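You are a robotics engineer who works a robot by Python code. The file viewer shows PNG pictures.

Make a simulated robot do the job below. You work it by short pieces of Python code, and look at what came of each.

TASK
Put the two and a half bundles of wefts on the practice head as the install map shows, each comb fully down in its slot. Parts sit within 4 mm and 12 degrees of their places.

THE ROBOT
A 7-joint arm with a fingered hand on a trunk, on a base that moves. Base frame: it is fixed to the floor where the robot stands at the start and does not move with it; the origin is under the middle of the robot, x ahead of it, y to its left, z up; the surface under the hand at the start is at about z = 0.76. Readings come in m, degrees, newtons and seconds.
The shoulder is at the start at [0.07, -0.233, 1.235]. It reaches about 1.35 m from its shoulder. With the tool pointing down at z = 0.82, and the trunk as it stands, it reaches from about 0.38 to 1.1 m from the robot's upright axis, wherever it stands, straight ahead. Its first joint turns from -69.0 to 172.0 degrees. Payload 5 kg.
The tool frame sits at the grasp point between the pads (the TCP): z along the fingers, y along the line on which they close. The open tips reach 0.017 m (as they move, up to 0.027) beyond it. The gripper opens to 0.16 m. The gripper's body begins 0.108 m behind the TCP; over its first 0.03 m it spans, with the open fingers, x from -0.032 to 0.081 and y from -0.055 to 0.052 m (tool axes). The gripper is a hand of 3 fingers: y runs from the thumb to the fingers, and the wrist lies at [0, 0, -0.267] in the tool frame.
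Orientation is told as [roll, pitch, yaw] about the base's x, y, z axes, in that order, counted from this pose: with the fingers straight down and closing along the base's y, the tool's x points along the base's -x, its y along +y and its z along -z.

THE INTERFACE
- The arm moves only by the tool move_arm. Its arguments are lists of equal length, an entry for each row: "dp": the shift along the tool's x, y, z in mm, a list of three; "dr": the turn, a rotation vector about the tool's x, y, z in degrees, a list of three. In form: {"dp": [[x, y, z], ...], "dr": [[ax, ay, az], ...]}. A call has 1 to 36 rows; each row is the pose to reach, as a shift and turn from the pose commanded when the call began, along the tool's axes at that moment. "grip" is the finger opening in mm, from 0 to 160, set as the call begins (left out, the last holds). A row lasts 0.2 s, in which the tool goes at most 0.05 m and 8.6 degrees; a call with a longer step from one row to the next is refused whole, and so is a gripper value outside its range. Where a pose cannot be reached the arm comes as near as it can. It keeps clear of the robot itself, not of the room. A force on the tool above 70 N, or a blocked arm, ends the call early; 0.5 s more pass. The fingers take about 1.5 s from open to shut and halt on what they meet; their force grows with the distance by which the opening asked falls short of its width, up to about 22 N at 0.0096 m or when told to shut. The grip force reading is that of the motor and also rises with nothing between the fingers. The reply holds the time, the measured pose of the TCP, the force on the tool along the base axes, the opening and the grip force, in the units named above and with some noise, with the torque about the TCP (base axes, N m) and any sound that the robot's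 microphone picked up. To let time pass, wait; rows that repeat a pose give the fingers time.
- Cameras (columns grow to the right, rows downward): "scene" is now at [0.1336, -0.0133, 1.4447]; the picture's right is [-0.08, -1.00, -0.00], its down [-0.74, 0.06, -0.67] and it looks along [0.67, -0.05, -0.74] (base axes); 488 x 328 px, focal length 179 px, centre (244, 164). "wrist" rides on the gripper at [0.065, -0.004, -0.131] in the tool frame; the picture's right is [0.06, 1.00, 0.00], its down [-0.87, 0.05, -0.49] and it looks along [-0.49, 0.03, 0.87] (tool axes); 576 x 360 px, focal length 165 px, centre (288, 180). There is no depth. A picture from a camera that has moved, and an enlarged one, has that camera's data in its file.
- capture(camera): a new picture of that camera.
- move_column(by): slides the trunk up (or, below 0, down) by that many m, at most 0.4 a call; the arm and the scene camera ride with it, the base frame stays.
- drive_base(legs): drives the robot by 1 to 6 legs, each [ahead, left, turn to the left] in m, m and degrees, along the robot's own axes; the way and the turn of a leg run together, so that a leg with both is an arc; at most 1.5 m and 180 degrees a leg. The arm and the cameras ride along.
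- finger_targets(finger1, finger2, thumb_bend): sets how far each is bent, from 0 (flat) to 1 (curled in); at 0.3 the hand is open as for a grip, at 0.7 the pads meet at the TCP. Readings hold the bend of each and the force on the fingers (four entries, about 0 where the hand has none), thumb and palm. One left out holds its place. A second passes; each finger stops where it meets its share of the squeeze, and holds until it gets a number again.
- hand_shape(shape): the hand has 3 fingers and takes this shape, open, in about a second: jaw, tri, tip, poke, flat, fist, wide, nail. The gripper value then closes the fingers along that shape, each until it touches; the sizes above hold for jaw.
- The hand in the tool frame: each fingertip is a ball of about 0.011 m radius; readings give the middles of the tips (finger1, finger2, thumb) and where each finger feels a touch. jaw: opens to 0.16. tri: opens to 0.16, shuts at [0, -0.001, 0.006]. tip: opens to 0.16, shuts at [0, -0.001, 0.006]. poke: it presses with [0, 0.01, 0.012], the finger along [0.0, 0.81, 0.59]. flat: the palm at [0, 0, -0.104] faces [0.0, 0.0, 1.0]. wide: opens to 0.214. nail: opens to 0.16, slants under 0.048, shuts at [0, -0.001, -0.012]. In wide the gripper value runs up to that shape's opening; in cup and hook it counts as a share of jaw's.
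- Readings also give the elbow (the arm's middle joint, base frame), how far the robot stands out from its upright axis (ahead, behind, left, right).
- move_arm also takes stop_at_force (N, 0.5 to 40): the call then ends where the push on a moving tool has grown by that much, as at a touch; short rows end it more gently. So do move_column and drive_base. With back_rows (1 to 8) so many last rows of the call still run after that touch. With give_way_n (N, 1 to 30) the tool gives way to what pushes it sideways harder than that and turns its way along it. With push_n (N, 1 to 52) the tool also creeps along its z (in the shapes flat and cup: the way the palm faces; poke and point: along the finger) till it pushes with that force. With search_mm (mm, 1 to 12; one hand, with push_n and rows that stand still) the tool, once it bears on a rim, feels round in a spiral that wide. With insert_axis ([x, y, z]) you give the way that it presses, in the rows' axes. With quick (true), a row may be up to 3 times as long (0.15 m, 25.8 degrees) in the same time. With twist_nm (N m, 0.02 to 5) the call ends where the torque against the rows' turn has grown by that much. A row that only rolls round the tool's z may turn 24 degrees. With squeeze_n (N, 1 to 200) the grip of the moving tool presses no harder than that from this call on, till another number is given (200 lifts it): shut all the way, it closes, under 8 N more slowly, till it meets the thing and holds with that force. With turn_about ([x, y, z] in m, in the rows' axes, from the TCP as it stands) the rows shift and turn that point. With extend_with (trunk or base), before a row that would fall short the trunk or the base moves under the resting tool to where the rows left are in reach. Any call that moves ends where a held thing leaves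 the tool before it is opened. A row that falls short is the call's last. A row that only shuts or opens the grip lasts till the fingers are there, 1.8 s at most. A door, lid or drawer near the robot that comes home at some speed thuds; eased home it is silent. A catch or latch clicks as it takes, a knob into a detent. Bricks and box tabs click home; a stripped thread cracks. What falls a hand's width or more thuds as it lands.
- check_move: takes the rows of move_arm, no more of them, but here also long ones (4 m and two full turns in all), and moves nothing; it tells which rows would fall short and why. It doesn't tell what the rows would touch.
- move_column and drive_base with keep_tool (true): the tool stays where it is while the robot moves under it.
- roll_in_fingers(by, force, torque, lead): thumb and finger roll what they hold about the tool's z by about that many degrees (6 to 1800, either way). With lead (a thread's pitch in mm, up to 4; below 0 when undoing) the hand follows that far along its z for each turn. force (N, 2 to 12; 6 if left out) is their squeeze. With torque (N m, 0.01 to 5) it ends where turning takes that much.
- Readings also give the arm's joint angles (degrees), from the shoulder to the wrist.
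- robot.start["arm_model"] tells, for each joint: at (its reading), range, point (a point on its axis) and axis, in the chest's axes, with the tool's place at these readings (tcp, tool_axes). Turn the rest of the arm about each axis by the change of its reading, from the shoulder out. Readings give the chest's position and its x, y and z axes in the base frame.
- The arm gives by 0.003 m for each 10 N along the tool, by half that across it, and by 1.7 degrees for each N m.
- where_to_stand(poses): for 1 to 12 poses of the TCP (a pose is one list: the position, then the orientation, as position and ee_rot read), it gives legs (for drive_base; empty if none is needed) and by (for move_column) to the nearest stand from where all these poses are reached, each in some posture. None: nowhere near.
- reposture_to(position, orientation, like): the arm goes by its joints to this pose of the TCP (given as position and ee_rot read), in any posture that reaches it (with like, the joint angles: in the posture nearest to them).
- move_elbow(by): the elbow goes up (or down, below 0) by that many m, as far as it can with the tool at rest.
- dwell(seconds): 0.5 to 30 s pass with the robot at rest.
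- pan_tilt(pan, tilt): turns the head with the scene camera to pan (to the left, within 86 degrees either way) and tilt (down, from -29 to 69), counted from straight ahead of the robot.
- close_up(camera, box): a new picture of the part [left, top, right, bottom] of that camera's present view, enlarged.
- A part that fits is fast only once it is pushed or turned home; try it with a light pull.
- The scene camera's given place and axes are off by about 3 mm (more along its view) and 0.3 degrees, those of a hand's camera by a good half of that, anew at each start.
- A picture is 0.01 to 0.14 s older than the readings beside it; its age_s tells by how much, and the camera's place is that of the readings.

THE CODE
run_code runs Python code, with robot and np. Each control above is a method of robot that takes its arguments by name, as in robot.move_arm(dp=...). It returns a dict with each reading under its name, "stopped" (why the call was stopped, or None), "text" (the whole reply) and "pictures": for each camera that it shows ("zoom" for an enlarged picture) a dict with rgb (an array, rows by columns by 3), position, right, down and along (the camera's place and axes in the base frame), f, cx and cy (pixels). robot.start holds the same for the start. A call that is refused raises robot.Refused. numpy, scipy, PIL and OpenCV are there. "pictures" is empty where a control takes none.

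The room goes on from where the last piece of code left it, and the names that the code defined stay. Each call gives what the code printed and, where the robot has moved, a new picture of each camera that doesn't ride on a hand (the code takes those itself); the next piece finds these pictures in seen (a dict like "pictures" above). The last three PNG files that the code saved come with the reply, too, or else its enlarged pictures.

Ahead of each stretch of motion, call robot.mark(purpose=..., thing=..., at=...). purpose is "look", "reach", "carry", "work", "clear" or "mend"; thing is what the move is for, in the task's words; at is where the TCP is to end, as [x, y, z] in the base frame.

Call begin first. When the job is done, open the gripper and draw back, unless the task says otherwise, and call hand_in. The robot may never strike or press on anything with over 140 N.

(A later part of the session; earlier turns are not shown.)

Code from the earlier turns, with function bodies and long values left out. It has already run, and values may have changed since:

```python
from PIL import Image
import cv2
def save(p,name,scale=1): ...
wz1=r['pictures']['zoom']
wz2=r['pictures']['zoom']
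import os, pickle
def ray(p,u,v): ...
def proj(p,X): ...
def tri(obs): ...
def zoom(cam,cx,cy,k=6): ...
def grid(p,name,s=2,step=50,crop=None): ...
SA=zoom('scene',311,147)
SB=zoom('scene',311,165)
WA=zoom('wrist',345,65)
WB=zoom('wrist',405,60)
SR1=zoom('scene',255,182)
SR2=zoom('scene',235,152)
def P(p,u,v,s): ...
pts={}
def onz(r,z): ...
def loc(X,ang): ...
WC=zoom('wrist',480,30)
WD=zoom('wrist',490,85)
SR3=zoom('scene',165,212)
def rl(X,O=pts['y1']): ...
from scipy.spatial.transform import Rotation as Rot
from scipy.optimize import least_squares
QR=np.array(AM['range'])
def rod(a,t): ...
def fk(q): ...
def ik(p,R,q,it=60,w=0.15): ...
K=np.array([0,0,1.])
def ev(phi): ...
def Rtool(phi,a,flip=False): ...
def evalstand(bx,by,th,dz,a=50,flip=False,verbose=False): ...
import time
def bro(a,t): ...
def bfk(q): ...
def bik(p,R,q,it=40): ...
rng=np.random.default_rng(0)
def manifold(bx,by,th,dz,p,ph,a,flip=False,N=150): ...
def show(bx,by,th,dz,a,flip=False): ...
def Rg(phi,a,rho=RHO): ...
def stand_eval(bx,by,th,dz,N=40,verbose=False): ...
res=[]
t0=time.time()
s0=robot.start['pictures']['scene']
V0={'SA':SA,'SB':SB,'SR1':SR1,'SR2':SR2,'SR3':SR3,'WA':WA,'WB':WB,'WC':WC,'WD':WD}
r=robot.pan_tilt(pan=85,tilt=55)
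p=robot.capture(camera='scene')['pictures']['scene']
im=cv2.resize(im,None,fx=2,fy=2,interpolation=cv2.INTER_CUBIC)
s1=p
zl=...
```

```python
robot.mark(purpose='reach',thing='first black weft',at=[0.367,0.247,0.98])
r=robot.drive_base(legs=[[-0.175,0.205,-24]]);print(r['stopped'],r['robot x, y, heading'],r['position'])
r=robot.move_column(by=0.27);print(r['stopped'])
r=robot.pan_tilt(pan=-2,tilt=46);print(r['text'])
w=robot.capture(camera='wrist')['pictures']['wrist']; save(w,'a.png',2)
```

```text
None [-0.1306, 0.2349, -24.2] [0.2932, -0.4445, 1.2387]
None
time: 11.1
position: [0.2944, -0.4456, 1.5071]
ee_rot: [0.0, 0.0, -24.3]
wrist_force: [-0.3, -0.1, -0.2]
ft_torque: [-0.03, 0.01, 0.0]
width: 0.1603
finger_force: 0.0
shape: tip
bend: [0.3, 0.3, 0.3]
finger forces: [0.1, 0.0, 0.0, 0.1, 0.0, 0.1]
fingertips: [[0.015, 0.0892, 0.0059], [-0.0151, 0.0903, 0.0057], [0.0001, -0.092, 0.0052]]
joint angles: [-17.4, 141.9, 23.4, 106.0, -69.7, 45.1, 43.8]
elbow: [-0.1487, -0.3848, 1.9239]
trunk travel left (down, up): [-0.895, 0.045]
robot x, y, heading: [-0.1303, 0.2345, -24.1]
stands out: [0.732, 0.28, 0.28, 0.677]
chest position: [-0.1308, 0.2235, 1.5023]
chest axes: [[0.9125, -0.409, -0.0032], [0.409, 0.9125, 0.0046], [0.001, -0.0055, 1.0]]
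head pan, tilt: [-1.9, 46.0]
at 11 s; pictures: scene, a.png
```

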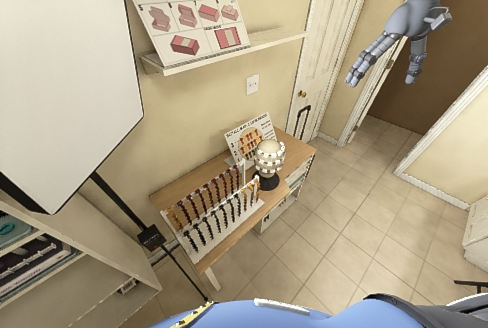

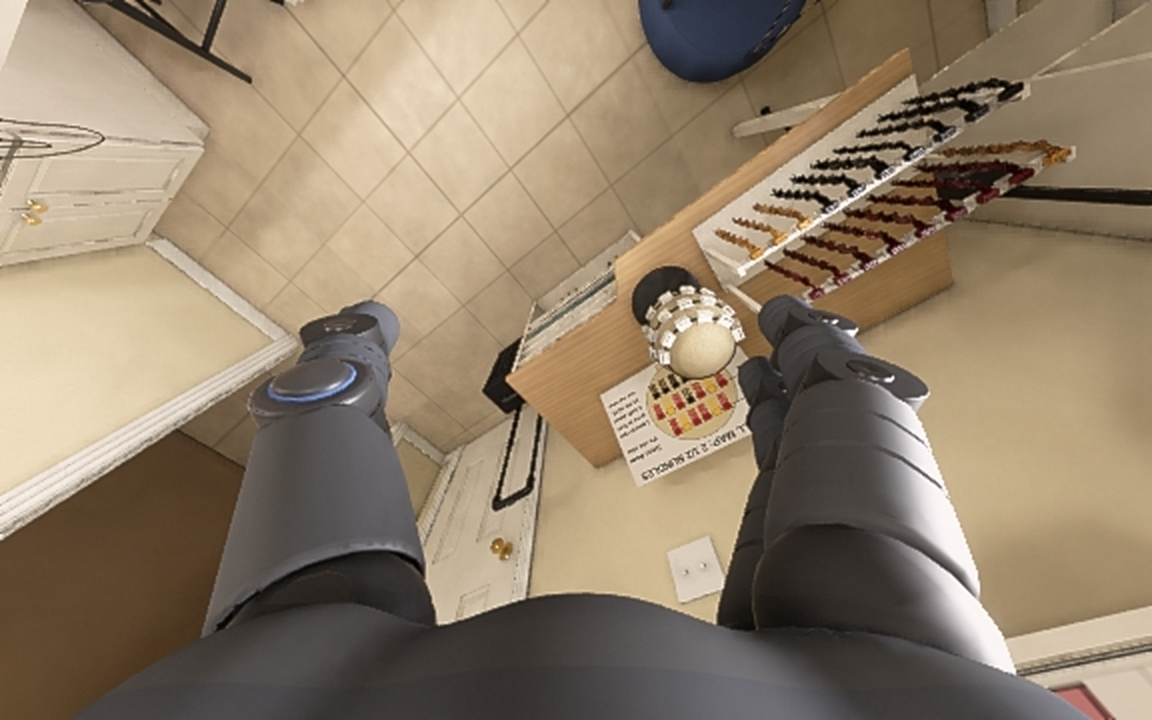

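```python
s2=seen['scene']
for nm,a,b in [('panel corner',(122,32),(143,118)),('pole top',(8,63),(93,174))]:
    X,e=tri([ray(s0,*a),ray(s2,*b)]);print(nm,X,np.round(e,4))
V1={'SA':zoom('scene',265,165),'SR':zoom('scene',215,200),'WA':zoom('wrist',348,165),'WR1':zoom('wrist',410,125),'WR2':zoom('wrist',490,70)}
grid(V1['WA'],'a.png',2.5);grid(V1['SA'],'b.png',2.5)
R0=np.diag([-1.,1,-1])
def pose_of(r): return np.array(r['position'],float),Rot.from_euler('xyz',r['ee_rot'],degrees=True).as_matrix()@R0
def eul(R): return Rot.from_matrix(R@R0).as_euler('xyz',degrees=True)
for i in range(4):
    r=robot.capture(camera='wrist');w=r['pictures']['wrist'];print({k:v for k,v in r.items() if k not in('pictures',)} if i==0 else '',w['position'],w['along'],w['right'])
```

```text
panel corner [0.7173 0.253  1.3356] [0.0009 0.0009]
pole top [0.5264 0.4153 1.3133] [0.0224 0.0224]
{'stopped': None, 'text': 'taken', 'taken': ''} [ 0.2326 -0.4228  1.6375] [ 0.4591 -0.1709 -0.8718] [0.3515 0.9362 0.0016]
 [ 0.2326 -0.4228  1.6375] [ 0.4591 -0.1709 -0.8718] [0.3515 0.9362 0.0016]
 [ 0.2326 -0.4228  1.6375] [ 0.4591 -0.1709 -0.8718] [0.3515 0.9362 0.0016]
 [ 0.2326 -0.4228  1.6375] [ 0.4591 -0.1709 -0.8718] [0.3515 0.9362 0.0016]
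at 11 s; pictures: a.png, b.png
```

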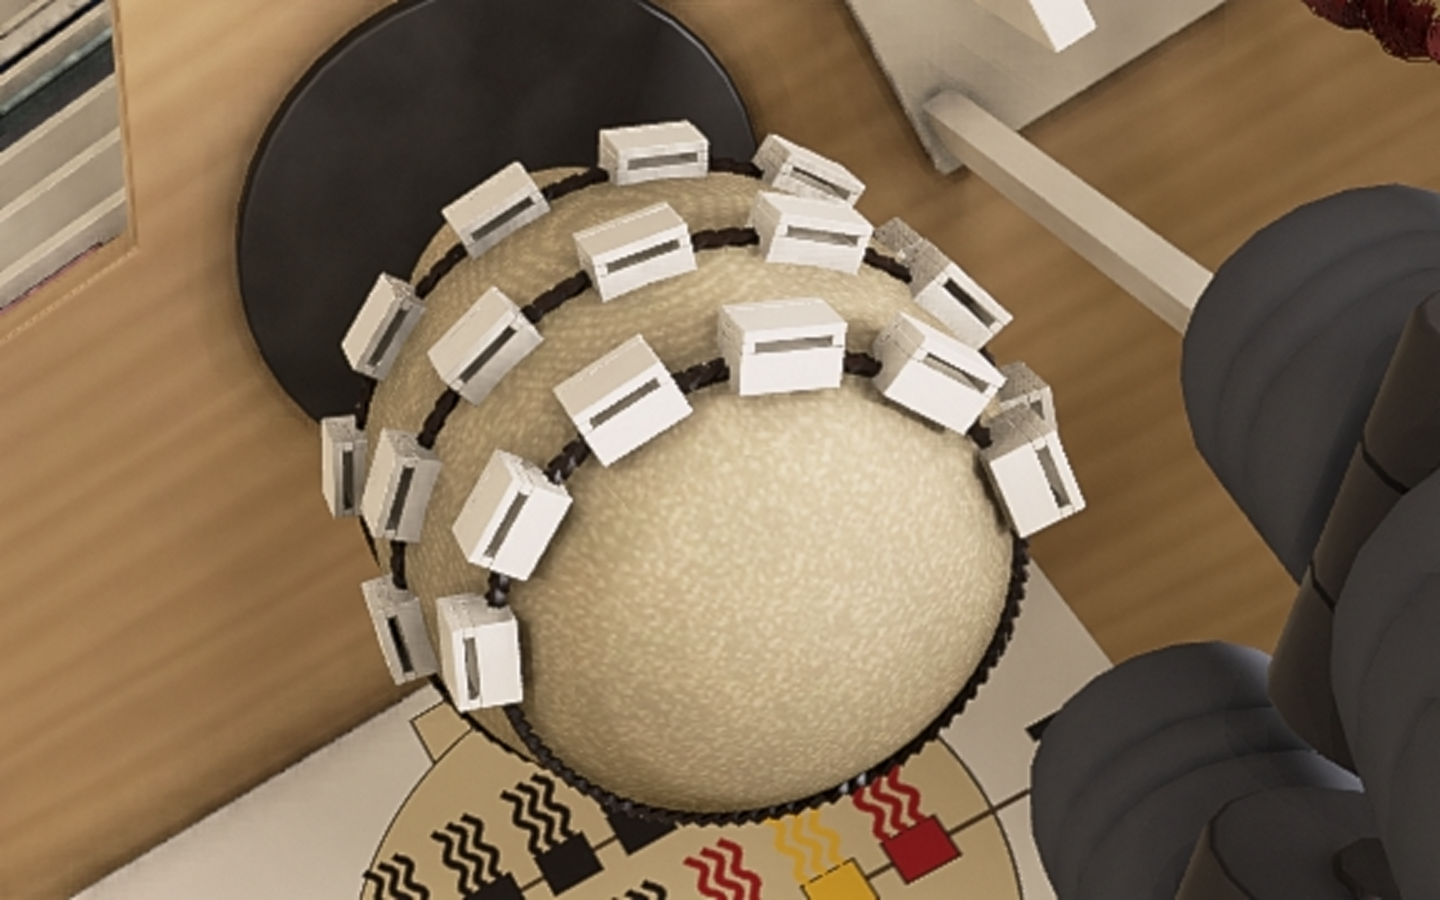

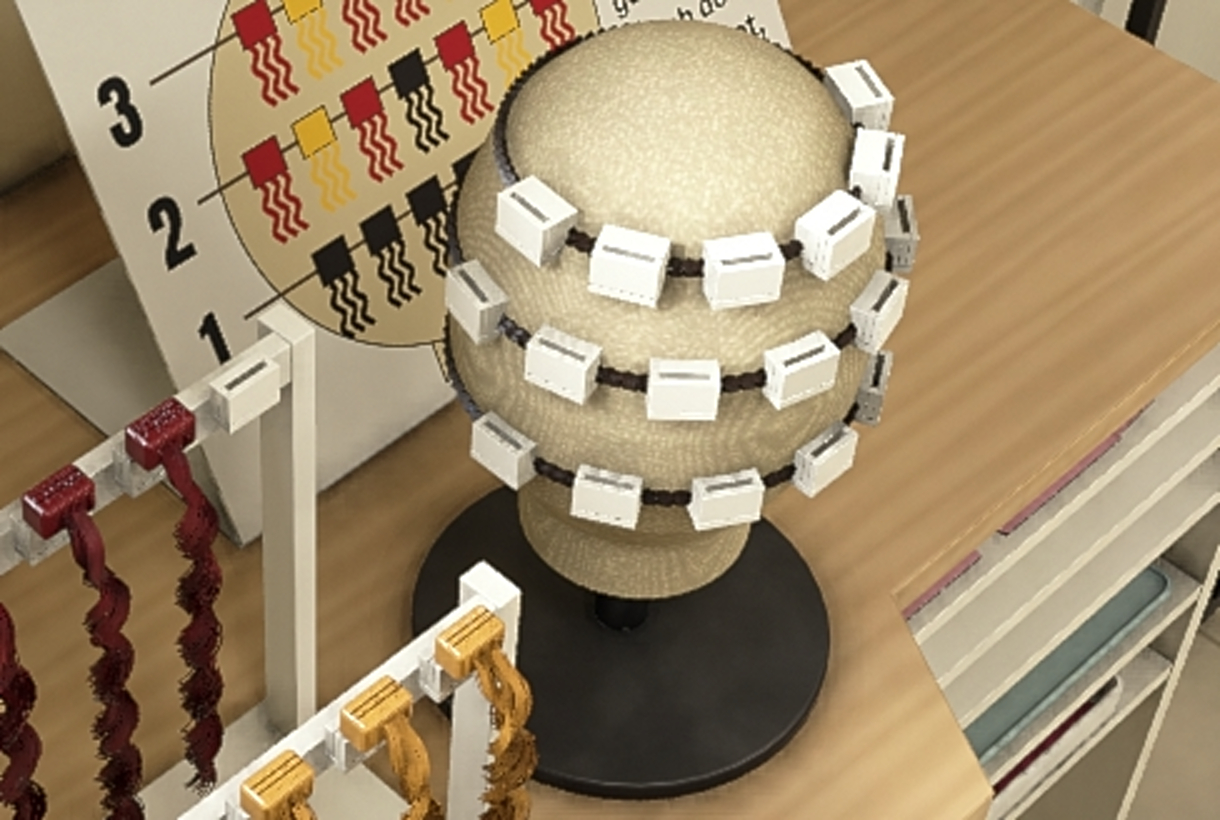

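```python
from scipy.ndimage import map_coordinates, gaussian_filter
PN=['cx','cy','phi','R1','R2','R3','z1','z2','z3','d1','d2','d3','in1','in2','in3','sl','sw','w','h']
HP=dict(cx=607.8,cy=-295.3,phi=181.4,R1=90.,R2=89.4,R3=76.7,z1=959.5,z2=1020.1,z3=1064.7,d1=30.,d2=30.,d3=32.,in1=7.,in2=9.,in3=12.4,sl=9.6,sw=1.5,w=3.,h=18.)
NS={1:6,2:7,3:6}
SLOTS=[(r_,i) for r_ in (1,2,3) for i in range(NS[r_])]
def slot_pose(H,row,i):
    ph=H['phi']+(i-(NS[row]-1)/2)*H['d%d'%row]
    return (np.array([H['cx'],H['cy'],H['z%d'%row]])+ev(ph)*H['R%d'%row])/1000,ph
def frame(ph): e=ev(ph);return np.c_[e,np.cross(K,e),K]
def pocket_edges(H,inn):
    sl,sw,w,h=H['sl'],H['sw'],H['w'],H['h'];L=sl+w;o=sw+w
    return np.array([[[sw,-sl,0],[sw,sl,0]],[[-sw,-sl,0],[-sw,sl,0]],[[-sw,sl,0],[sw,sl,0]],[[-sw,-sl,0],[sw,-sl,0]],
      [[o,-L,0],[o,L,0]],[[-inn,-L,0],[-inn,L,0]],[[-inn,L,0],[o,L,0]],[[-inn,-L,0],[o,-L,0]],
      [[o,L,0],[o,L,-h]],[[o,-L,0],[o,-L,-h]],[[o,-L,-h],[o,L,-h]],[[o,L,-h],[-inn*.5,L,-h]],[[o,-L,-h],[-inn*.5,-L,-h]]])/1000
NSAMP=[7,7,2,2,6,6,4,4,5,5,6,2,2]
EI=np.concatenate([[k]*n for k,n in enumerate(NSAMP)]);ET=np.concatenate([np.linspace(.12,.88,n) if n>2 else [.35,.65] for n in NSAMP])
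def samples(E,ei=EI,et=ET): a=E[ei,0];b=E[ei,1];return a+(b-a)*et[:,None],(b-a)/np.linalg.norm(b-a,axis=1)[:,None]
def head_pts(H):
    Xs=[];Ds=[]
    for row in (1,2,3):
        x,d=samples(pocket_edges(H,H['in%d'%row]))
        for i in range(NS[row]):
            p,ph=slot_pose(H,row,i);F=frame(ph);Xs.append(x@F.T+p);Ds.append(d@F.T)
    return np.vstack(Xs),np.vstack(Ds)
def head_boxes(H):
    B=[]
    for row,i in SLOTS:
        p,ph=slot_pose(H,row,i);L=H['sl']+H['w']
        B.append((p,frame(ph),np.array([-H['in%d'%row],-L,-H['h']])/1000,np.array([H['sw']+H['w'],L,0])/1000))
    return B
def occluded(o,X,B,shrink=1.5e-4):
    occ=np.zeros(len(X),bool)
    for p,F,lo,hi in B:
        a=(o-p)@F;b=(X-p)@F;d=b-a;d[np.abs(d)<1e-12]=1e-12
        t1=(lo+shrink-a)/d;t2=(hi-shrink-a)/d
        tn=np.minimum(t1,t2).max(1);tf=np.maximum(t1,t2).min(1)
        occ|=(tn<tf)&(tn<1)&(tf>0)
    return occ
def occ_sph(o,X,c,rad):
    a=(o-c)/rad;d=(X-o)/rad;t=np.clip(-(d@a)/(d*d).sum(1),0,1);return np.linalg.norm(a+d*t[:,None],axis=1)<1
CC={'wrist':np.zeros(6),'scene':np.zeros(6)}
def camR(p):
    R=np.c_[p['right'],p['down'],p['along']];U,_,Vt=np.linalg.svd(R);return U@Vt
def kind(p): return 'wrist' if np.asarray(p['rgb']).shape[1]==576 else 'scene'
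def cpose(p,cc=None):
    c=CC[kind(p)] if cc is None else cc;R=camR(p)
    return np.array(p['position'])+R@c[:3]/1000,R@Rot.from_rotvec(np.radians(c[3:])).as_matrix()
PO=0.5 # pixel index = coordinate - 0.5
def cproj(p,X,cc=None):
    o,R=cpose(p,cc);Y=(np.atleast_2d(X)-o)@R
    return np.c_[p['cx']-PO+p['f']*Y[:,0]/Y[:,2],p['cy']-PO+p['f']*Y[:,1]/Y[:,2]]
def cray(p,u,v,s=1):
    o,R=cpose(p);u=(u+.5)/s;v=(v+.5)/s;d=R@np.array([(u-p['cx'])/p['f'],(v-p['cy'])/p['f'],1]);return o,d/np.linalg.norm(d)
def gray(p):
    if '_g' not in p: p['_g']=gaussian_filter(np.asarray(p['rgb']).astype(float),(0.7,0.7,0))
    return p['_g']
def measure(p,X,D,rng_px,thr=5,cc=None):
    uv=cproj(p,X,cc);t=cproj(p,X+D*1e-4,cc)-uv;t/=np.linalg.norm(t,axis=1)[:,None];n=np.c_[-t[:,1],t[:,0]]
    g=gray(p);Hh,Ww=g.shape[:2];s=np.arange(-rng_px-1,rng_px+1.01,.25)
    ok=(uv[:,0]>rng_px+3)&(uv[:,0]<Ww-rng_px-4)&(uv[:,1]>rng_px+3)&(uv[:,1]<Hh-rng_px-4)
    prof=0
    for k in (-1.5,0,1.5):
        Q=uv[:,None]+n[:,None]*s[None,:,None]+t[:,None]*k
        prof=prof+np.stack([map_coordinates(g[...,c],[Q[...,1],Q[...,0]],order=1,mode='nearest') for c in range(3)],-1)/3
    gr=np.linalg.norm(prof[:,4:]-prof[:,:-4],axis=2)/np.sqrt(3);ss=s[2:-2]
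    pk=np.zeros_like(gr,bool);pk[:,1:-1]=(gr[:,1:-1]>=gr[:,:-2])&(gr[:,1:-1]>gr[:,2:])
    sc=np.where(pk,np.sqrt(gr)*np.exp(-.5*(ss/(rng_px*.8))**2),0);j=np.clip(sc.argmax(1),1,len(ss)-2);I=np.arange(len(X))
    a,b,c=gr[I,j-1],gr[I,j],gr[I,j+1];off=ss[j]+.25*np.clip(.5*(a-c)/np.minimum(a-2*b+c,-1e-6),-1,1)
    ok&=(b>thr)&(sc.max(1)>0)
    return ok,uv+n*off[:,None],n
def overlay(p,X,name,s=2.5,col=(255,0,0),Q=None,crop=None):
    im=cv2.resize(np.asarray(p['rgb']).astype(np.uint8),None,fx=s,fy=s,interpolation=cv2.INTER_CUBIC)
    for u,v in cproj(p,X):
        if abs(u)<3000 and abs(v)<3000: cv2.circle(im,(int(round(((u+.5)*s-.5)*8)),int(round(((v+.5)*s-.5)*8))),12,col,-1,cv2.LINE_AA,3)
    if Q is not None:
        for u,v in Q: cv2.circle(im,(int(round(((u+.5)*s-.5)*8)),int(round(((v+.5)*s-.5)*8))),8,(0,255,0),-1,cv2.LINE_AA,3)
    if name: Image.fromarray(im).save(name)
    return im
# point bundle first
man=[(SA,3,{(3,0):(433,290),(3,1):(596,415),(3,2):(832,481),(3,3):(1056,464),(3,4):(1198,366),(3,5):(1196,233),(2,0):(305,430),(2,1):(428,580),(2,2):(650,682),(2,3):(901,710),(2,4):(1107,647),(2,5):(1194,514),(1,0):(299,723),(1,1):(461,855),(1,2):(691,924),(1,3):(915,904),(1,4):(1058,802)}),
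(wz1,2,{(3,0):(969,530),(3,1):(959,310),(3,2):(829,163),(3,3):(617,149),(3,4):(409,284),(3,5):(288,492),(2,4):(424,178),(2,5):(256,349),(2,6):(180,553),(1,5):(165,459)}),
(V1['WA'],2.5,{(3,0):(1054,476),(3,1):(957,371),(3,2):(793,344),(3,3):(625,401),(3,4):(507,520),(3,5):(472,668),(2,1):(965,301),(2,2):(819,237),(2,3):(643,257),(2,4):(488,351),(2,5):(402,494),(2,6):(400,644),(1,1):(817,179),(1,2):(661,161),(1,3):(503,216),(1,4):(386,334),(1,5):(347,477)}),
(V1['SA'],2.5,{(3,0):(530,208),(3,1):(629,254),(3,2):(745,261),(3,3):(842,224),(3,4):(889,156),(3,5):(870,85),(2,0):(477,286),(2,1):(563,352),(2,2):(685,376),(2,3):(805,356),(2,4):(886,297),(1,0):(504,437),(1,1):(607,483),(1,2):(728,486),(1,3):(831,445)})]
def unpack(x):
    return dict(zip(PN,x[:len(PN)])),{'wrist':x[len(PN):len(PN)+6],'scene':x[len(PN)+6:len(PN)+12]}
x0=np.r_[[HP[k] for k in PN],np.zeros(12)]
SIG=np.r_[[30]*12,[3]*3,[1]*4,[1.2]*3,[.12]*3,[2,2,4],[.2]*3]
def f_pts(x):
    H,cc=unpack(x);r_=[]
    for p,s,d in man:
        X=np.array([slot_pose(H,*k)[0] for k in d]);uv=(np.array(list(d.values()))+.5)/s-.5
        r_.append(((cproj(p,X,cc[kind(p)])-uv)/0.6).ravel())
    return np.r_[np.concatenate(r_),(x-x0)/SIG]
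sol=least_squares(f_pts,x0);HP,CC=unpack(sol.x);print({k:round(float(v),2) for k,v in HP.items()},CC,np.sqrt(np.mean(sol.fun**2)))
print((sol.fun[:120]*.6).round(1))
```

```text
{'cx': 608.77, 'cy': -296.43, 'phi': 181.27, 'R1': 89.35, 'R2': 88.83, 'R3': 76.7, 'z1': 958.9, 'z2': 1020.45, 'z3': 1065.61, 'd1': 29.85, 'd2': 29.89, 'd3': 31.86, 'in1': 7.0, 'in2': 9.0, 'in3': 12.4, 'sl': 9.6, 'sw': 1.5, 'w': 3.0, 'h': 18.0} {'wrist': array([ 0.4724, -0.6266,  0.8483, -0.3443,  0.1016,  0.0005]), 'scene': array([-1.9984, -3.4121, -5.7863, -0.2357,  0.0774,  0.208 ])} 1.146597753800713
[ 0.3  0.3  0.1 -0.1  0.6  0.2  2.  -0.3 -0.3  0.4  1.4 -0.1 -0.3  0.3 -0.2 -0.8 -0.5  0.4  0.5 -0.3 -0.9 -0.9 -0.9  0.2 -1.1  0.1 -0.3 -0.1 -0.3
 -0.2 -0.8 -0.3 -0.9 -0.  -3.1 -1.9 -0.   0.8  1.4 -0.4  1.   0.9  0.6 -0.2 -1.2  1.2 -0.1  0.3  0.2 -1.5  0.4  0.2 -0.2 -1.2 -0.4 -0.8 -0.9 -0.
  0.3 -0.2 -0.   0.5 -0.2  1.8  0.1 -0.4  0.7 -0.2  0.7 -0.5 -0.2 -0.4 -0.   1.2 -0.2  1.1  0.5 -0.9  0.7  0.6  0.2 -1.  -0.6  0.4  0.4  0.7  0.1
  0.1 -0.3  0.3  0.   0.6  1.3  0.   1.5 -0.3  0.4  0.1  0.2 -0.9 -1.4  0.7 -0.2 -0.3  0.2  0.5  0.   0.5 -0.6  0.2 -0.4 -0.2  0.7  0.1  0.8  0.2
 -0.6 -0.1  0.  -0. ]
at 11 s; pictures: none, as the robot has not moved
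```

```python
HV=[(V0['SA'],0),(V0['SB'],0),(V0['WA'],1),(V0['WB'],1),(V0['WE'],1),(V0['WF'],1),(V0['WG'],1),(V1['WA'],2),(V1['SA'],3)]
def head_occ(p,H,X):
    o,_=cpose(p)
    return occluded(o,X,head_boxes(H))|occ_sph(o,X,np.array([H['cx'],H['cy'],990])/1000,np.array([.080,.080,.098]))
def fit_head(views,iters=(4,3,2,1.5),fixed=()):
    global HP,CC,VP
    nv=max(g for _,g in views)+1;vp=np.zeros((nv,6))
    for rg in iters:
        X,D=head_pts(HP);M=[]
        for p,g in views:
            ok,Q,n=measure(p,X,D,rg,cc=CC[kind(p)]+vp[g]);ok&=~head_occ(p,HP,X);M.append((ok,Q[ok],n[ok]))
        def f(x):
            H,cc=unpack(x);X,_=head_pts(H);v=x[len(x0):].reshape(-1,6);r_=[]
            for (p,g),(ok,Q,n) in zip(views,M):
                e=((cproj(p,X[ok],cc[kind(p)]+v[g])-Q)*n).sum(1)/0.4
                r_.append(np.sign(e)*np.sqrt(np.log1p(e*e))*0.5)
            return np.r_[np.concatenate(r_),(x[:len(x0)]-x0)/SIG,(v/[.2,.2,.2,.03,.03,.03]).ravel()]
        xi=np.r_[[HP[k] for k in PN],CC['wrist'],CC['scene'],vp.ravel()]
        sol=least_squares(f,xi,x_scale='jac',max_nfev=15);HP,CC=unpack(sol.x);vp=sol.x[len(x0):].reshape(-1,6)
    VP=vp
    X,_=head_pts(HP)
    for (p,g),(ok,Q,n) in zip(views,M):
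        e=((cproj(p,X[ok],CC[kind(p)]+vp[g])-Q)*n).sum(1);print(kind(p),g,ok.sum(),np.median(np.abs(e)).round(2))
    print({k:round(float(v),2) for k,v in HP.items()},CC,vp.round(2),sep='\n')
t0=time.time();fit_head(HV);print(time.time()-t0)
X,D=head_pts(HP)
overlay(V0['WA'],X[~head_occ(V0['WA'],HP,X)],'a.png');overlay(V0['SB'],X[~head_occ(V0['SB'],HP,X)],'b.png',3);_=overlay(V1['WA'],X[~head_occ(V1['WA'],HP,X)],'c.png')
```

```text
scene 0 867 0.17
scene 0 804 0.18
wrist 1 356 0.2
wrist 1 184 0.19
wrist 1 183 0.21
wrist 1 80 0.26
wrist 1 287 0.24
wrist 2 940 0.15
scene 3 858 0.15
{'cx': 607.21, 'cy': -297.58, 'phi': 181.21, 'R1': 89.16, 'R2': 89.22, 'R3': 76.68, 'z1': 957.36, 'z2': 1019.56, 'z3': 1064.62, 'd1': 30.0, 'd2': 29.99, 'd3': 31.99, 'in1': 5.55, 'in2': 8.24, 'in3': 12.49, 'sl': 9.58, 'sw': 1.54, 'w': 2.9, 'h': 18.57}
{'wrist': array([ 0.4424, -0.1262,  0.6504, -0.1419, -0.0296, -0.1525]), 'scene': array([-1.8688, -0.6068, -8.309 , -0.144 ,  0.1117,  0.3117])}
[[-0.08 -0.09  0.06  0.02 -0.02 -0.01]
 [-0.04 -0.19 -0.03  0.04 -0.01 -0.02]
 [ 0.06  0.19  0.05 -0.04  0.01  0.01]
 [ 0.06  0.09 -0.08 -0.03  0.03  0.01]]
25.998122453689575
at 11 s; pictures: a.png, b.png, c.png
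```

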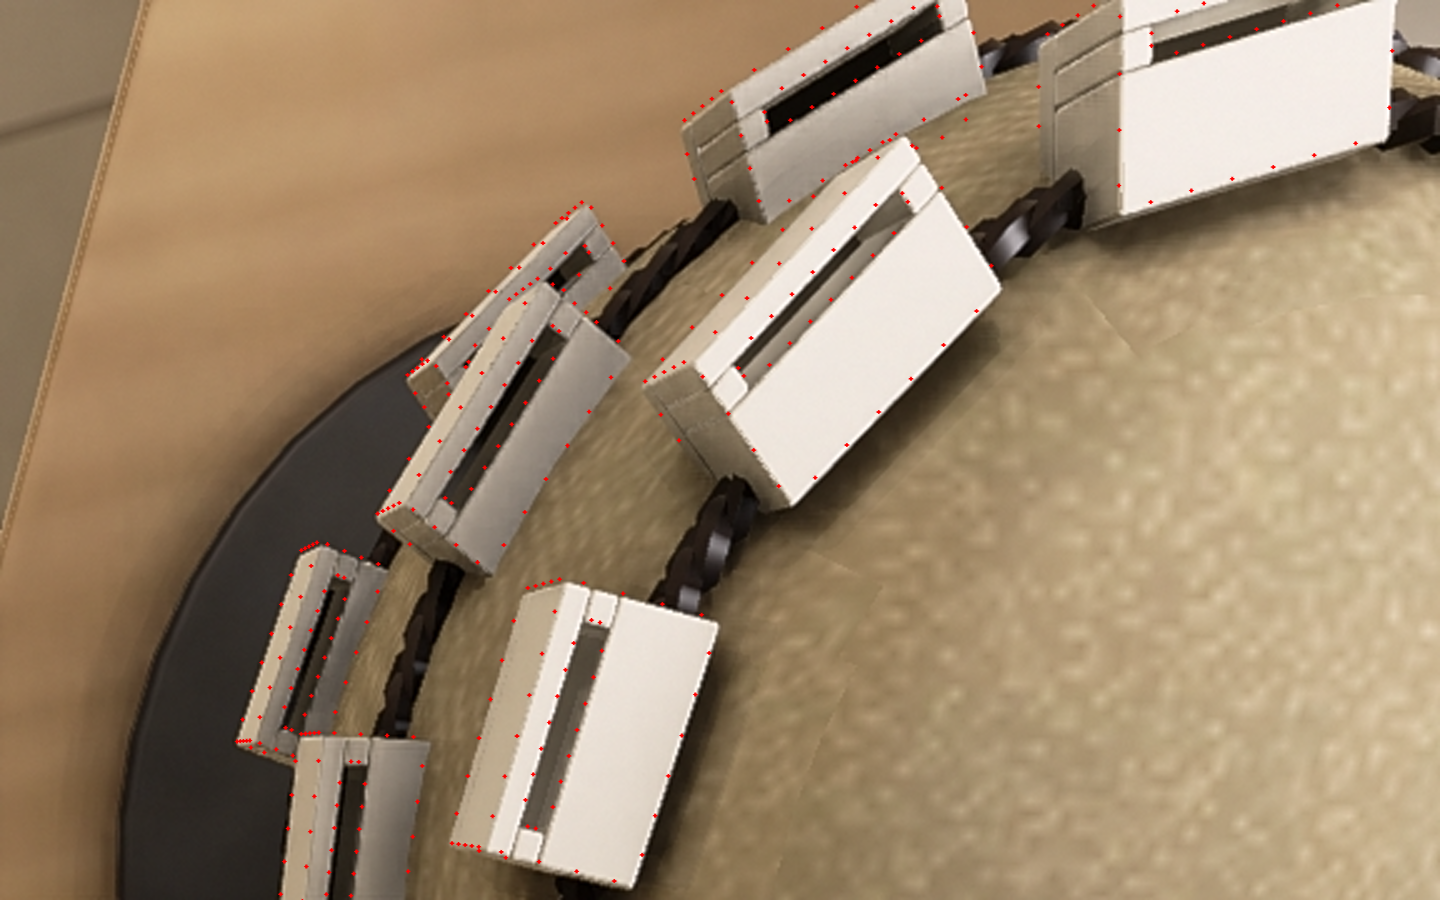

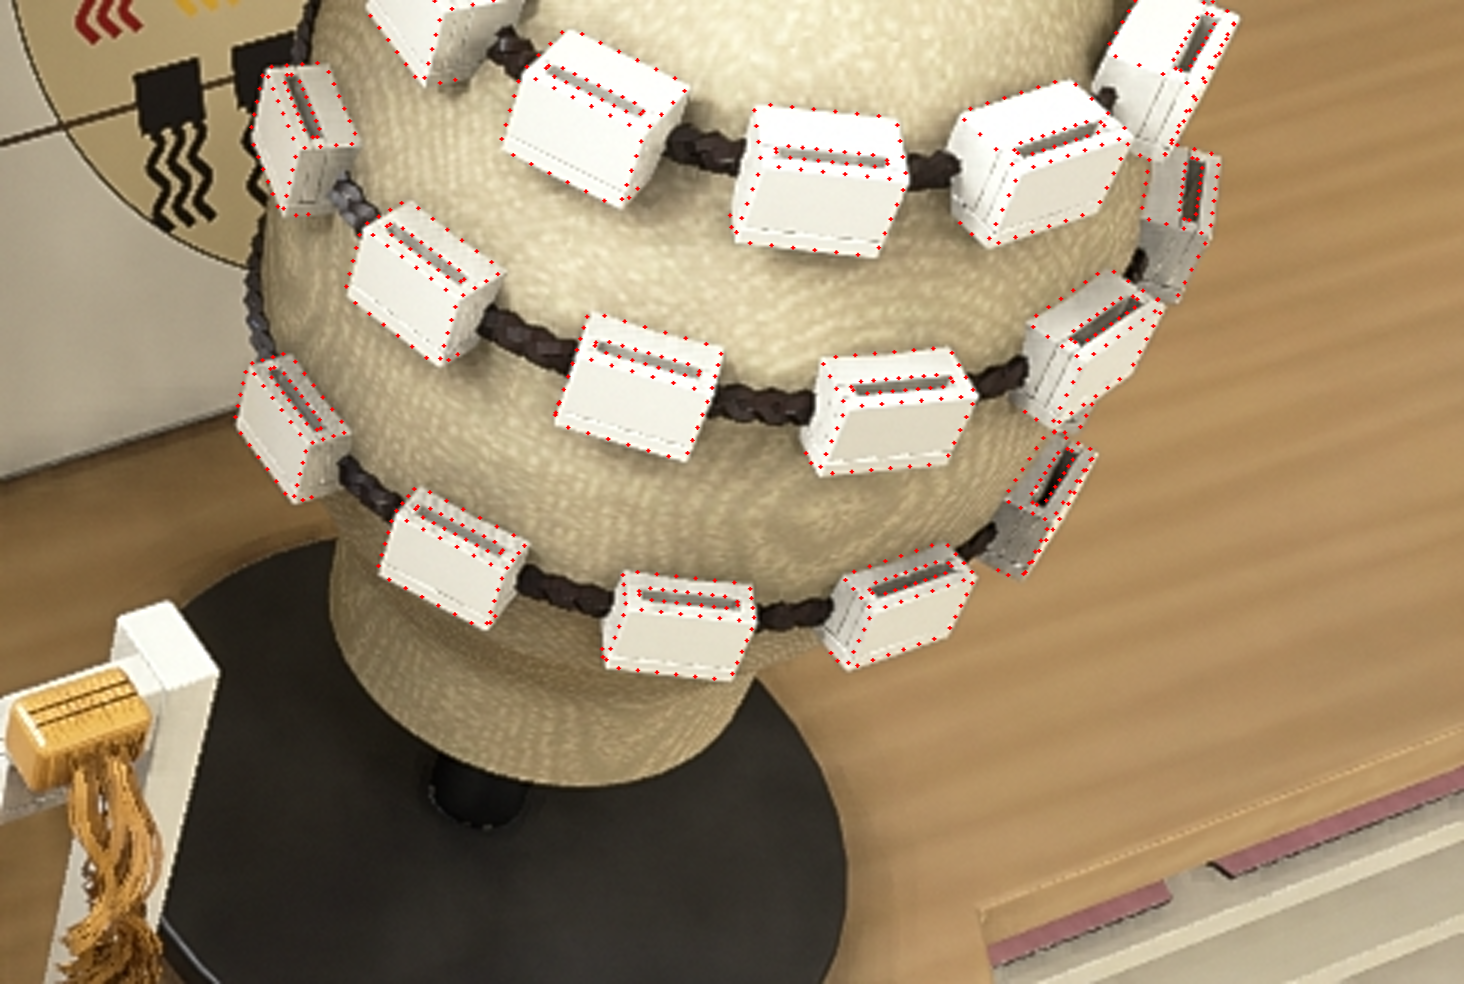

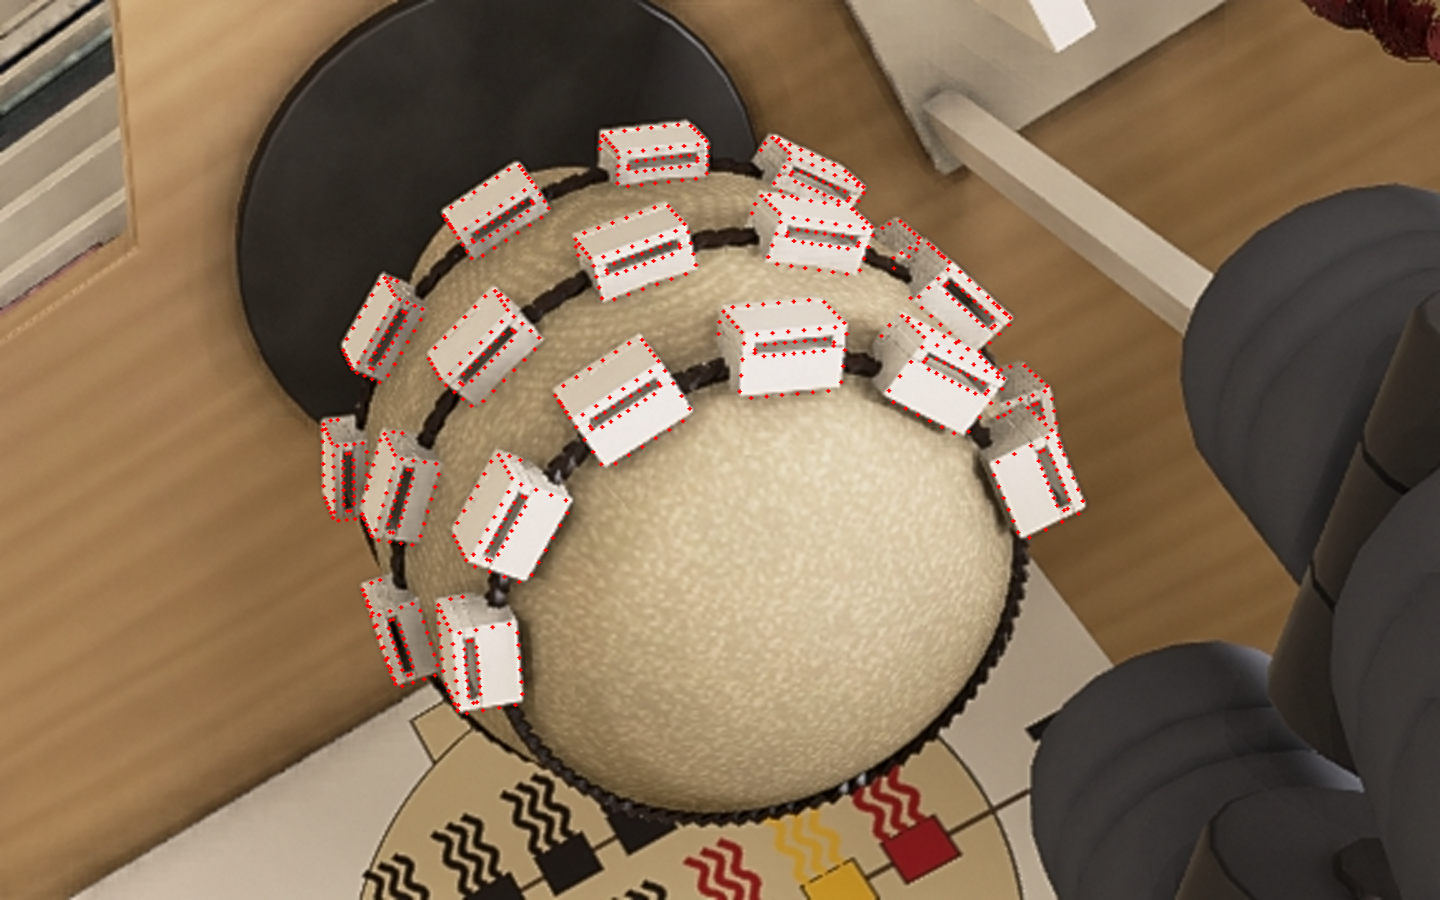

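```python
for n,a,b in [('y1',cray(SR1,1085,397,3),cray(wz2,489,120,2)),('y2',cray(SR1,860,472,3),cray(wz2,674,68,2)),('r1',cray(SR2,992,402,3),cray(wz2,743,527,2)),('r2',cray(SR2,764,466,3),cray(wz2,934,485,2)),('e',cray(SR2,1193,382,3),cray(wz2,495,597,2))]:
    X,e=tri([a,b]);pts[n]=X;print(n,X,np.round(e,4))
zt=(pts['y1'][2]+pts['y2'][2])/2
F=[onz(cray(SR1,u,v,3),zt) for u,v in [(1085,397),(860,472),(625,548),(381,627),(128,711)]]+[onz(cray(SR3,u,v,3),zt) for u,v in [(1205,360),(914,457),(612,555),(298,661)]]
F=np.array(F);idx=np.array([0,1,2,3,4,6,7,8,9]);co=np.polyfit(idx,F,1);print(co,np.linalg.norm(co[0]),np.degrees(np.arctan2(co[0][1],co[0][0]))+90)
RP=dict(phi=np.degrees(np.arctan2(co[0][1],co[0][0]))+90,pitch=45.)
eR=ev(RP['phi']);tR=np.cross(K,eR)
RK={'F':pts['y1']-eR*.006-K*.016,'B':pts['e'].copy()}
print(RK,(RK['B']-RK['F'])@frame(RP['phi']))
def rack_slot(row,i): return RK[row]-np.cross(K,ev(RP['phi']))*RP['pitch']*i/1000,RP['phi']
def interp_rows(p0,Ra,way,step=0.045,astep=8.0):
    # way: list of (p,R); straight pieces
    out=[];pp,RR=p0,Ra
    for p1,R1 in way:
        rv=Rot.from_matrix(RR.T@R1).as_rotvec();n=int(max(1,np.ceil(np.linalg.norm(p1-pp)/step),np.ceil(np.degrees(np.linalg.norm(rv))/astep)))
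        for k in range(1,n+1): out.append((pp+(p1-pp)*k/n,RR@Rot.from_rotvec(rv*k/n).as_matrix()))
        pp,RR=p1,R1
    return out
def to_rows(p0,Ra,poses):
    return dict(dp=[(Ra.T@(p-p0)*1000).round(2).tolist() for p,R in poses],dr=[Rot.from_matrix(Ra.T@R).as_rotvec(degrees=True).round(3).tolist() for p,R in poses])
pc,Rc=pose_of(dict(position=[0.2944,-0.4456,1.5071],ee_rot=[0,0,-24.3]))
PIN=np.array([-0.0075,-0.0005,0.006]) # pinch point in the tool frame
def tcp_for(pin,R): return pin-R@PIN
s,ph=rack_slot('F',9);g=s+ev(ph)*.006+K*.008;R=Rg(ph,35);pre=tcp_for(g,R)-R[:,2]*0.07
poses=interp_rows(pc,Rc,[(pre,R)]);print(len(poses),pre,eul(R))
print(robot.check_move(**to_rows(pc,Rc,poses))['text'])
poses=interp_rows(pc,Rc,[(np.array([0.4,-0.2,1.2]),Rg(180,25)),(pre,R)]);print(len(poses))
print(robot.check_move(**to_rows(pc,Rc,poses))['text'])
```

```text
y1 [ 0.4848 -0.1418  0.9849] [0. 0.]
y2 [ 0.4717 -0.098   0.9846] [0.0003 0.0003]
r1 [ 0.5769 -0.0672  1.0404] [0. 0.]
r2 [ 0.5642 -0.023   1.04  ] [0.0002 0.0002]
e [ 0.5969 -0.1093  1.0246] [0.0006 0.0006]
[[-0.0132  0.0441  0.    ]
 [ 0.4855 -0.1419  0.9847]] 0.04602152093053414 196.731491688483
{'F': array([ 0.4905, -0.14  ,  0.9689]), 'B': array([ 0.5969, -0.1093,  1.0246])} [-0.1107  0.0012  0.0557]
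19 [0.3214 0.2298 1.035 ] [-13.4678 -32.6146  40.6883]
would fall short: row 10, 11, 12, 13, 14, 15, 16, 17, 18, 19 (row 10: joint 2, 4 at its end (1 is at the shoulder); short by 0.038 m and 3.0 degrees; another posture of the arm reaches the last pose; with extend_with the robot looks for a place from which the rows are in reach)
fingertips at the last pose, as now bent (base frame): [[0.264, 0.298, 1.007], [0.283, 0.314, 1.023], [0.371, 0.157, 1.051]]
21
would fall short: row 14, 15, 16, 17, 18, 19, 20, 21 (row 14: joint 1, 2 at its end (1 is at the shoulder); short by 0.023 m and 1.0 degrees; another posture of the arm reaches the last pose; with extend_with the robot looks for a place from which the rows are in reach)
fingertips at the last pose, as now bent (base frame): [[0.264, 0.298, 1.007], [0.283, 0.314, 1.023], [0.371, 0.157, 1.051]]
at 11 s; pictures: scene
```

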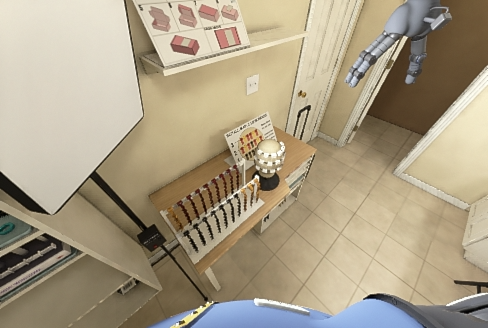

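```python
RP['pitch']=46.
CH=np.array([-0.1308,0.2235,1.5023]);CA=np.array([[0.9125,-0.409,-0.0032],[0.409,0.9125,0.0046],[0.001,-0.0055,1.0]]).T
U,_,Vt=np.linalg.svd(CA);CA=U@Vt
def fkw(q): p,R,ps,ax=fk(q);return CA@p+CH,CA@R,ps@CA.T+CH
def ikw(p,R,q,**k): return ik(CA.T@(p-CH),CA.T@R,q,**k)
qn=np.array([-17.4,141.9,23.4,106.0,-69.7,45.1,43.8]);print(fkw(qn)[0])
pre=tcp_for(g,R)-R[:,2]*0.17
qa,e=ikw(pre,R,[78,0,-114,127,-66,-58,52]);print(pre,qa.round(0),e)
for t in np.linspace(0,1,9):
    p_,R_,ps=fkw(qn+(qa-qn)*t);print(p_.round(2),R_[:,2].round(2),'el',ps[3].round(2),'wr',ps[4].round(2))
# whole self-motion at the grasp and at L1
for nm,pp,RR in [('K1',tcp_for(g,R),R),('pre',pre,R),('L1',tcp_for(slot_pose(HP,1,0)[0]+ev(106.2)*.006+K*.008,Rg(106.2,35)),Rg(106.2,35))]:
    q,e,ps=bik(CA.T@(pp-CH),CA.T@RR,rng.uniform(QR[:,0],QR[:,1],(400,7)));ok=e<1e-3;q=q[ok];el=ps[ok,3]@CA.T+CH
    o=np.argsort(el[:,2]);print(nm);last=None
    for j in o:
        if last is None or np.abs(q[j]-last).max()>12: print('  ',q[j].round(0),el[j].round(2));last=q[j]
```

```text
[ 0.2935 -0.4393  1.5125]
[0.2665 0.2133 1.1169] [ 113.  -20. -119.  144.  -72.  -47.  108.] 0.049283153173852394
[ 0.29 -0.44  1.51] [-0. -0. -1.] el [-0.15 -0.39  1.92] wr [ 0.27 -0.38  1.85]
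[ 0.17 -0.55  1.42] [ 0.17  0.06 -0.98] el [-0.32 -0.46  1.8 ] wr [ 0.1  -0.52  1.77]
[ 0.15 -0.53  1.27] [ 0.29  0.19 -0.94] el [-0.38 -0.52  1.61] wr [ 0.04 -0.57  1.61]
[ 0.24 -0.4   1.15] [ 0.36  0.34 -0.87] el [-0.31 -0.55  1.43] wr [ 0.11 -0.51  1.47]
[ 0.36 -0.2   1.12] [ 0.36  0.46 -0.81] el [-0.14 -0.54  1.32] wr [ 0.23 -0.36  1.42]
[0.42 0.03 1.15] [ 0.33  0.49 -0.81] el [ 0.07 -0.49  1.32] wr [ 0.31 -0.16  1.44]
[0.39 0.2  1.17] [ 0.35  0.42 -0.84] el [ 0.26 -0.37  1.42] wr [0.3  0.04 1.48]
[0.33 0.27 1.15] [ 0.44  0.29 -0.85] el [ 0.36 -0.21  1.57] wr [0.22 0.19 1.47]
[0.31 0.23 1.12] [ 0.6   0.15 -0.79] el [ 0.37 -0.    1.69] wr [0.14 0.23 1.41]
K1
   [ -2.   2. -43. 129. -50. -92. -58.] [-0.15 -0.01  0.94]
   [  1.   6. -49. 129. -37. -91. -64.] [-0.14 -0.05  0.94]
   [ -5.  -3. -38. 129. -62. -93. -53.] [-0.16  0.04  0.94]
   [  2.   6. -50. 129. -35. -91. -65.] [-0.14 -0.06  0.94]
   [ -5.  -3. -38. 128. -63. -93. -53.] [-0.16  0.04  0.94]
   [  3.   8. -51. 129. -31. -91. -67.] [-0.14 -0.07  0.94]
   [ -6.  -4. -37. 128. -66. -93. -52.] [-0.16  0.06  0.94]
   [  3.   8. -52. 129. -30. -91. -67.] [-0.14 -0.07  0.94]
   [ -6.  -5. -36. 128. -67. -93. -51.] [-0.16  0.06  0.94]
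   [  3.   8. -53. 129. -28. -91. -68.] [-0.13 -0.08  0.95]
   [ -6.  -5. -36. 128. -68. -94. -51.] [-0.16  0.07  0.95]
   [  4.   9. -54. 129. -26. -91. -69.] [-0.13 -0.09  0.95]
   [ -7.  -7. -34. 128. -71. -94. -50.] [-0.16  0.08  0.95]
   [  6.  10. -57. 130. -19. -91. -73.] [-0.12 -0.11  0.95]
   [ -8.  -8. -33. 128. -75. -94. -49.] [-0.16  0.1   0.95]
   [  7.  11. -59. 130. -13. -90. -75.] [-0.11 -0.12  0.95]
   [ -9. -11. -31. 128. -80. -95. -47.] [-0.16  0.13  0.96]
   [  9.  13. -62. 130.  -7. -90. -78.] [-0.1  -0.14  0.96]
   [ -9. -11. -30. 128. -81. -95. -47.] [-0.16  0.13  0.96]
   [ 10.  13. -63. 130.  -5. -90. -79.] [-0.1  -0.14  0.96]
   [-10. -12. -30. 128. -82. -96. -47.] [-0.16  0.14  0.96]
   [ 10.  13. -64. 130.  -2. -90. -81.] [-0.1  -0.15  0.96]
   [-10. -13. -29. 128. -83. -96. -46.] [-0.16  0.14  0.96]
   [ 11.  14. -65. 130.   1. -90. -82.] [-0.09 -0.15  0.96]
   [ 15.  15. -71. 130.  13. -90. -88.] [-0.07 -0.18  0.97]
   [ 20.  16. -78. 129.  27. -91. -95.] [-0.03 -0.2   0.99]
   [  25.   16.  -84.  129.   40.  -91. -101.] [ 0.   -0.22  1.01]
   [  31.   15.  -92.  129.   54.  -92. -107.] [ 0.05 -0.23  1.03]
   [  37.   14.  -99.  128.   67.  -94. -112.] [ 0.1  -0.24  1.06]
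   [  44.   12. -106.  128.   80.  -95. -116.] [ 0.15 -0.24  1.09]
   [  71.    3. -106.  128.  -84.  -61.   63.] [ 0.32 -0.22  1.31]
   [  82.   -2. -117.  128.  -71.  -57.   67.] [ 0.36 -0.19  1.41]
   [  95.  -11. -128.  129.  -57.  -54.   72.] [ 0.39 -0.11  1.52]
   [ 105.  -21. -136.  129.  -44.  -52.   77.] [ 0.39 -0.01  1.61]
pre
L1
   [  26.    4.  -25.   95.  -50. -115.    8.] [ 0.08 -0.15  1.02]
   [  28.    9.  -33.   97.  -34. -112.   -1.] [ 0.07 -0.19  1.03]
   [  30.   12.  -39.   97.  -21. -111.   -8.] [ 0.07 -0.22  1.04]
   [  32.   15.  -44.   98.   -9. -111.  -15.] [ 0.07 -0.25  1.05]
   [  35.   18.  -52.   98.    7. -111.  -25.] [ 0.08 -0.28  1.07]
   [  38.   20.  -59.   97.   20. -111.  -32.] [ 0.09 -0.3   1.09]
   [  43.   21.  -66.   97.   34. -112.  -41.] [ 0.11 -0.32  1.12]
   [  47.   22.  -75.   95.   49. -115.  -49.] [ 0.13 -0.33  1.15]
   [  90.   10. -120.   90.  -84.  -26.  115.] [ 0.32 -0.3   1.48]
   [  97.    5. -132.   92.  -74.  -18.  119.] [ 0.34 -0.26  1.55]
   [ 105.   -4. -147.   94.  -60.   -9.  125.] [ 0.36 -0.18  1.61]
at 11 s; pictures: none, as the robot has not moved
```

```python
mid=np.array([0.37,0.0,1.17]);Rm=Rg(196.7,30)
qa,e=ikw(mid,Rm,[78,20,-100,127,-56,-48,22]);print(qa.round(0),e)
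for t in np.linspace(0,1,7):
    p_,R_,ps=fkw(qn+(qa-qn)*t);print(p_.round(2),'el',ps[3].round(2))
assert e<1e-3
robot.mark(purpose='reach',thing='first black weft',at=tcp_for(g,R).round(4).tolist())
r=robot.reposture_to(position=mid.tolist(),orientation=eul(Rm).tolist(),like=qa.round(1).tolist());print(r['text'])
pc,Rc=pose_of(r)
pre=tcp_for(g,R)-R[:,2]*0.06
poses=interp_rows(pc,Rc,[(pre,R)]);print(robot.check_move(**to_rows(pc,Rc,poses))['text'])
w=robot.capture(camera='wrist')['pictures']['wrist']; save(w,'a.png',2)
```

```text
[ 102.   34. -106.  143.  -63.  -29.   43.] 2.6279383790455847e-16
[ 0.29 -0.44  1.51] el [-0.15 -0.39  1.92]
[ 0.15 -0.56  1.44] el [-0.33 -0.45  1.82]
[ 0.13 -0.54  1.29] el [-0.41 -0.5   1.65]
[ 0.22 -0.42  1.18] el [-0.35 -0.54  1.49]
[ 0.33 -0.24  1.15] el [-0.19 -0.57  1.41]
[ 0.38 -0.08  1.16] el [ 0.01 -0.55  1.45]
[ 0.37 -0.    1.17] el [ 0.16 -0.46  1.59]
time: 21.2
position: [0.3709, 0.0005, 1.1696]
ee_rot: [-10.9, -28.0, 39.3]
wrist_force: [0.3, -0.8, -0.5]
ft_torque: [-0.03, 0.01, 0.03]
width: 0.1603
finger_force: 0.0
shape: tip
bend: [0.3, 0.3, 0.3]
finger forces: [0.0, 0.0, 0.0, 0.0, 0.1, 0.1]
fingertips: [[0.015, 0.0892, 0.0059], [-0.0151, 0.0903, 0.0057], [0.0001, -0.092, 0.0052]]
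joint angles: [100.0, 33.6, -103.6, 142.9, -65.9, -28.7, 44.0]
elbow: [0.1628, -0.4647, 1.5808]
trunk travel left (down, up): [-0.895, 0.045]
robot x, y, heading: [-0.1303, 0.2345, -24.1]
stands out: [0.653, 0.28, 0.28, 0.604]
chest position: [-0.1297, 0.2251, 1.5033]
chest axes: [[0.9125, -0.409, -0.0041], [0.409, 0.9125, 0.0032], [0.0024, -0.0046, 1.0]]
head pan, tilt: [-1.9, 46.0]
every row is in reach
fingertips at the last pose, as now bent (base frame): [[0.271, 0.297, 0.995], [0.29, 0.313, 1.012], [0.379, 0.156, 1.041]]
at 21 s; pictures: scene, a.png
```

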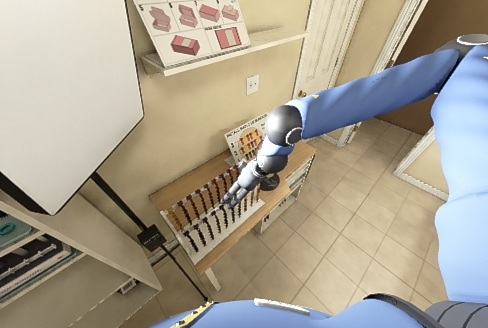

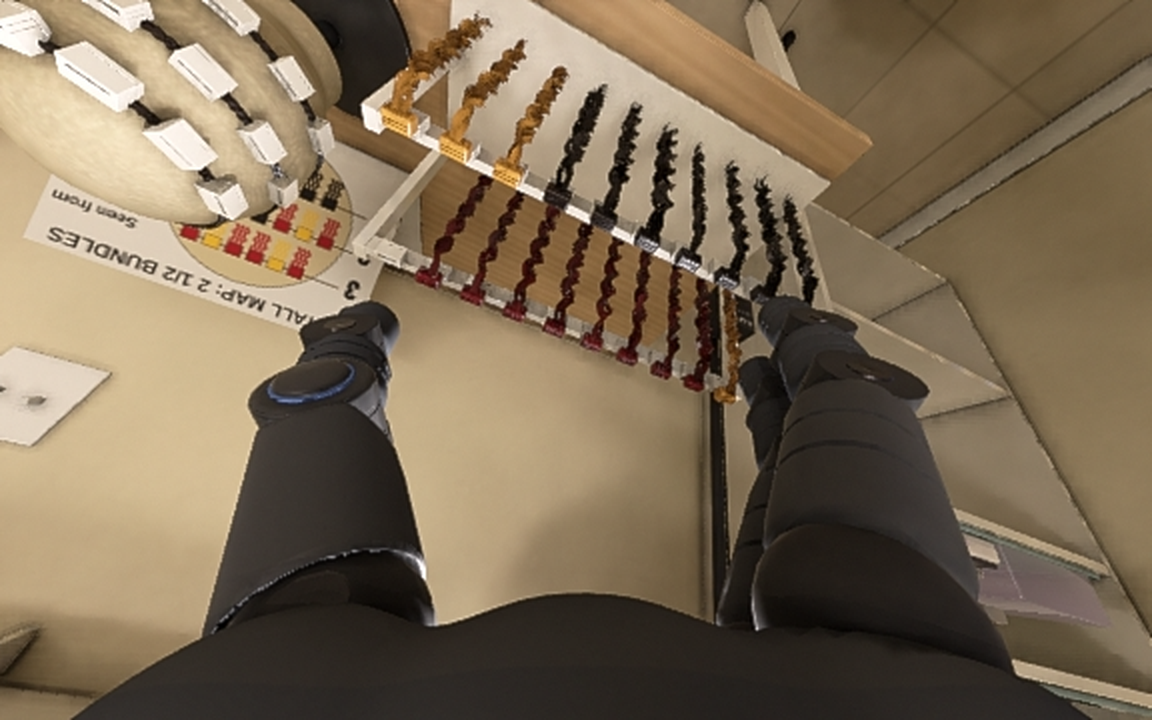

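```python
V2={'H1':zoom('wrist',120,75),'H2':zoom('wrist',60,35),'H3':zoom('wrist',130,35),'R1':zoom('wrist',225,72),'R2':zoom('wrist',310,112),'R3':zoom('wrist',220,138),'R4':zoom('wrist',320,178)}
LOG=[]
def note_pose(r):
    w=robot.capture(camera='wrist')['pictures']['wrist'];p_,R_=pose_of(r)
    LOG.append((p_,R_,np.array(w['position']),camR(w)));return w
note_pose(r)
CMD=(mid.copy(),Rm.copy())
r=robot.move_arm(grip=30,**to_rows(*CMD,interp_rows(*CMD,[(pre,R)])));CMD=(pre,R);print(r['text']);print(pre,eul(R))
w=note_pose(r);save(w,'a.png',2)
z=zoom('wrist',288,165,3);grid(z,'b.png',2)
```

```text
time: 23.4
position: [0.3266, 0.2305, 1.0292]
ee_rot: [-13.2, -32.6, 40.4]
wrist_force: [-0.5, 0.9, -0.5]
ft_torque: [0.04, -0.07, -0.04]
width: 0.0356
finger_force: 2.7
shape: tip
bend: [0.62, 0.62, 0.6]
finger forces: [0.0, 0.0, 0.0, 0.1, 0.1, 0.1]
fingertips: [[0.0147, 0.0279, 0.0073], [-0.0154, 0.0271, 0.0074], [-0.0006, -0.0346, 0.0037]]
joint angles: [89.3, -7.3, -117.1, 135.7, -79.9, -53.8, 84.7]
elbow: [0.3839, -0.1391, 1.4808]
joints allow a turn about the tool's z of: [90.0, -260.0]
trunk travel left (down, up): [-0.895, 0.045]
robot x, y, heading: [-0.1304, 0.2345, -24.1]
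stands out: [0.715, 0.28, 0.28, 0.313]
chest position: [-0.1278, 0.2273, 1.5058]
chest axes: [[0.9126, -0.4088, -0.0042], [0.4088, 0.9126, 0.0015], [0.0032, -0.003, 1.0]]
head pan, tilt: [-1.9, 46.0]
[0.3269 0.2315 1.0268] [-13.4678 -32.6146  40.6883]
at 23 s; pictures: scene, a.png, b.png
```

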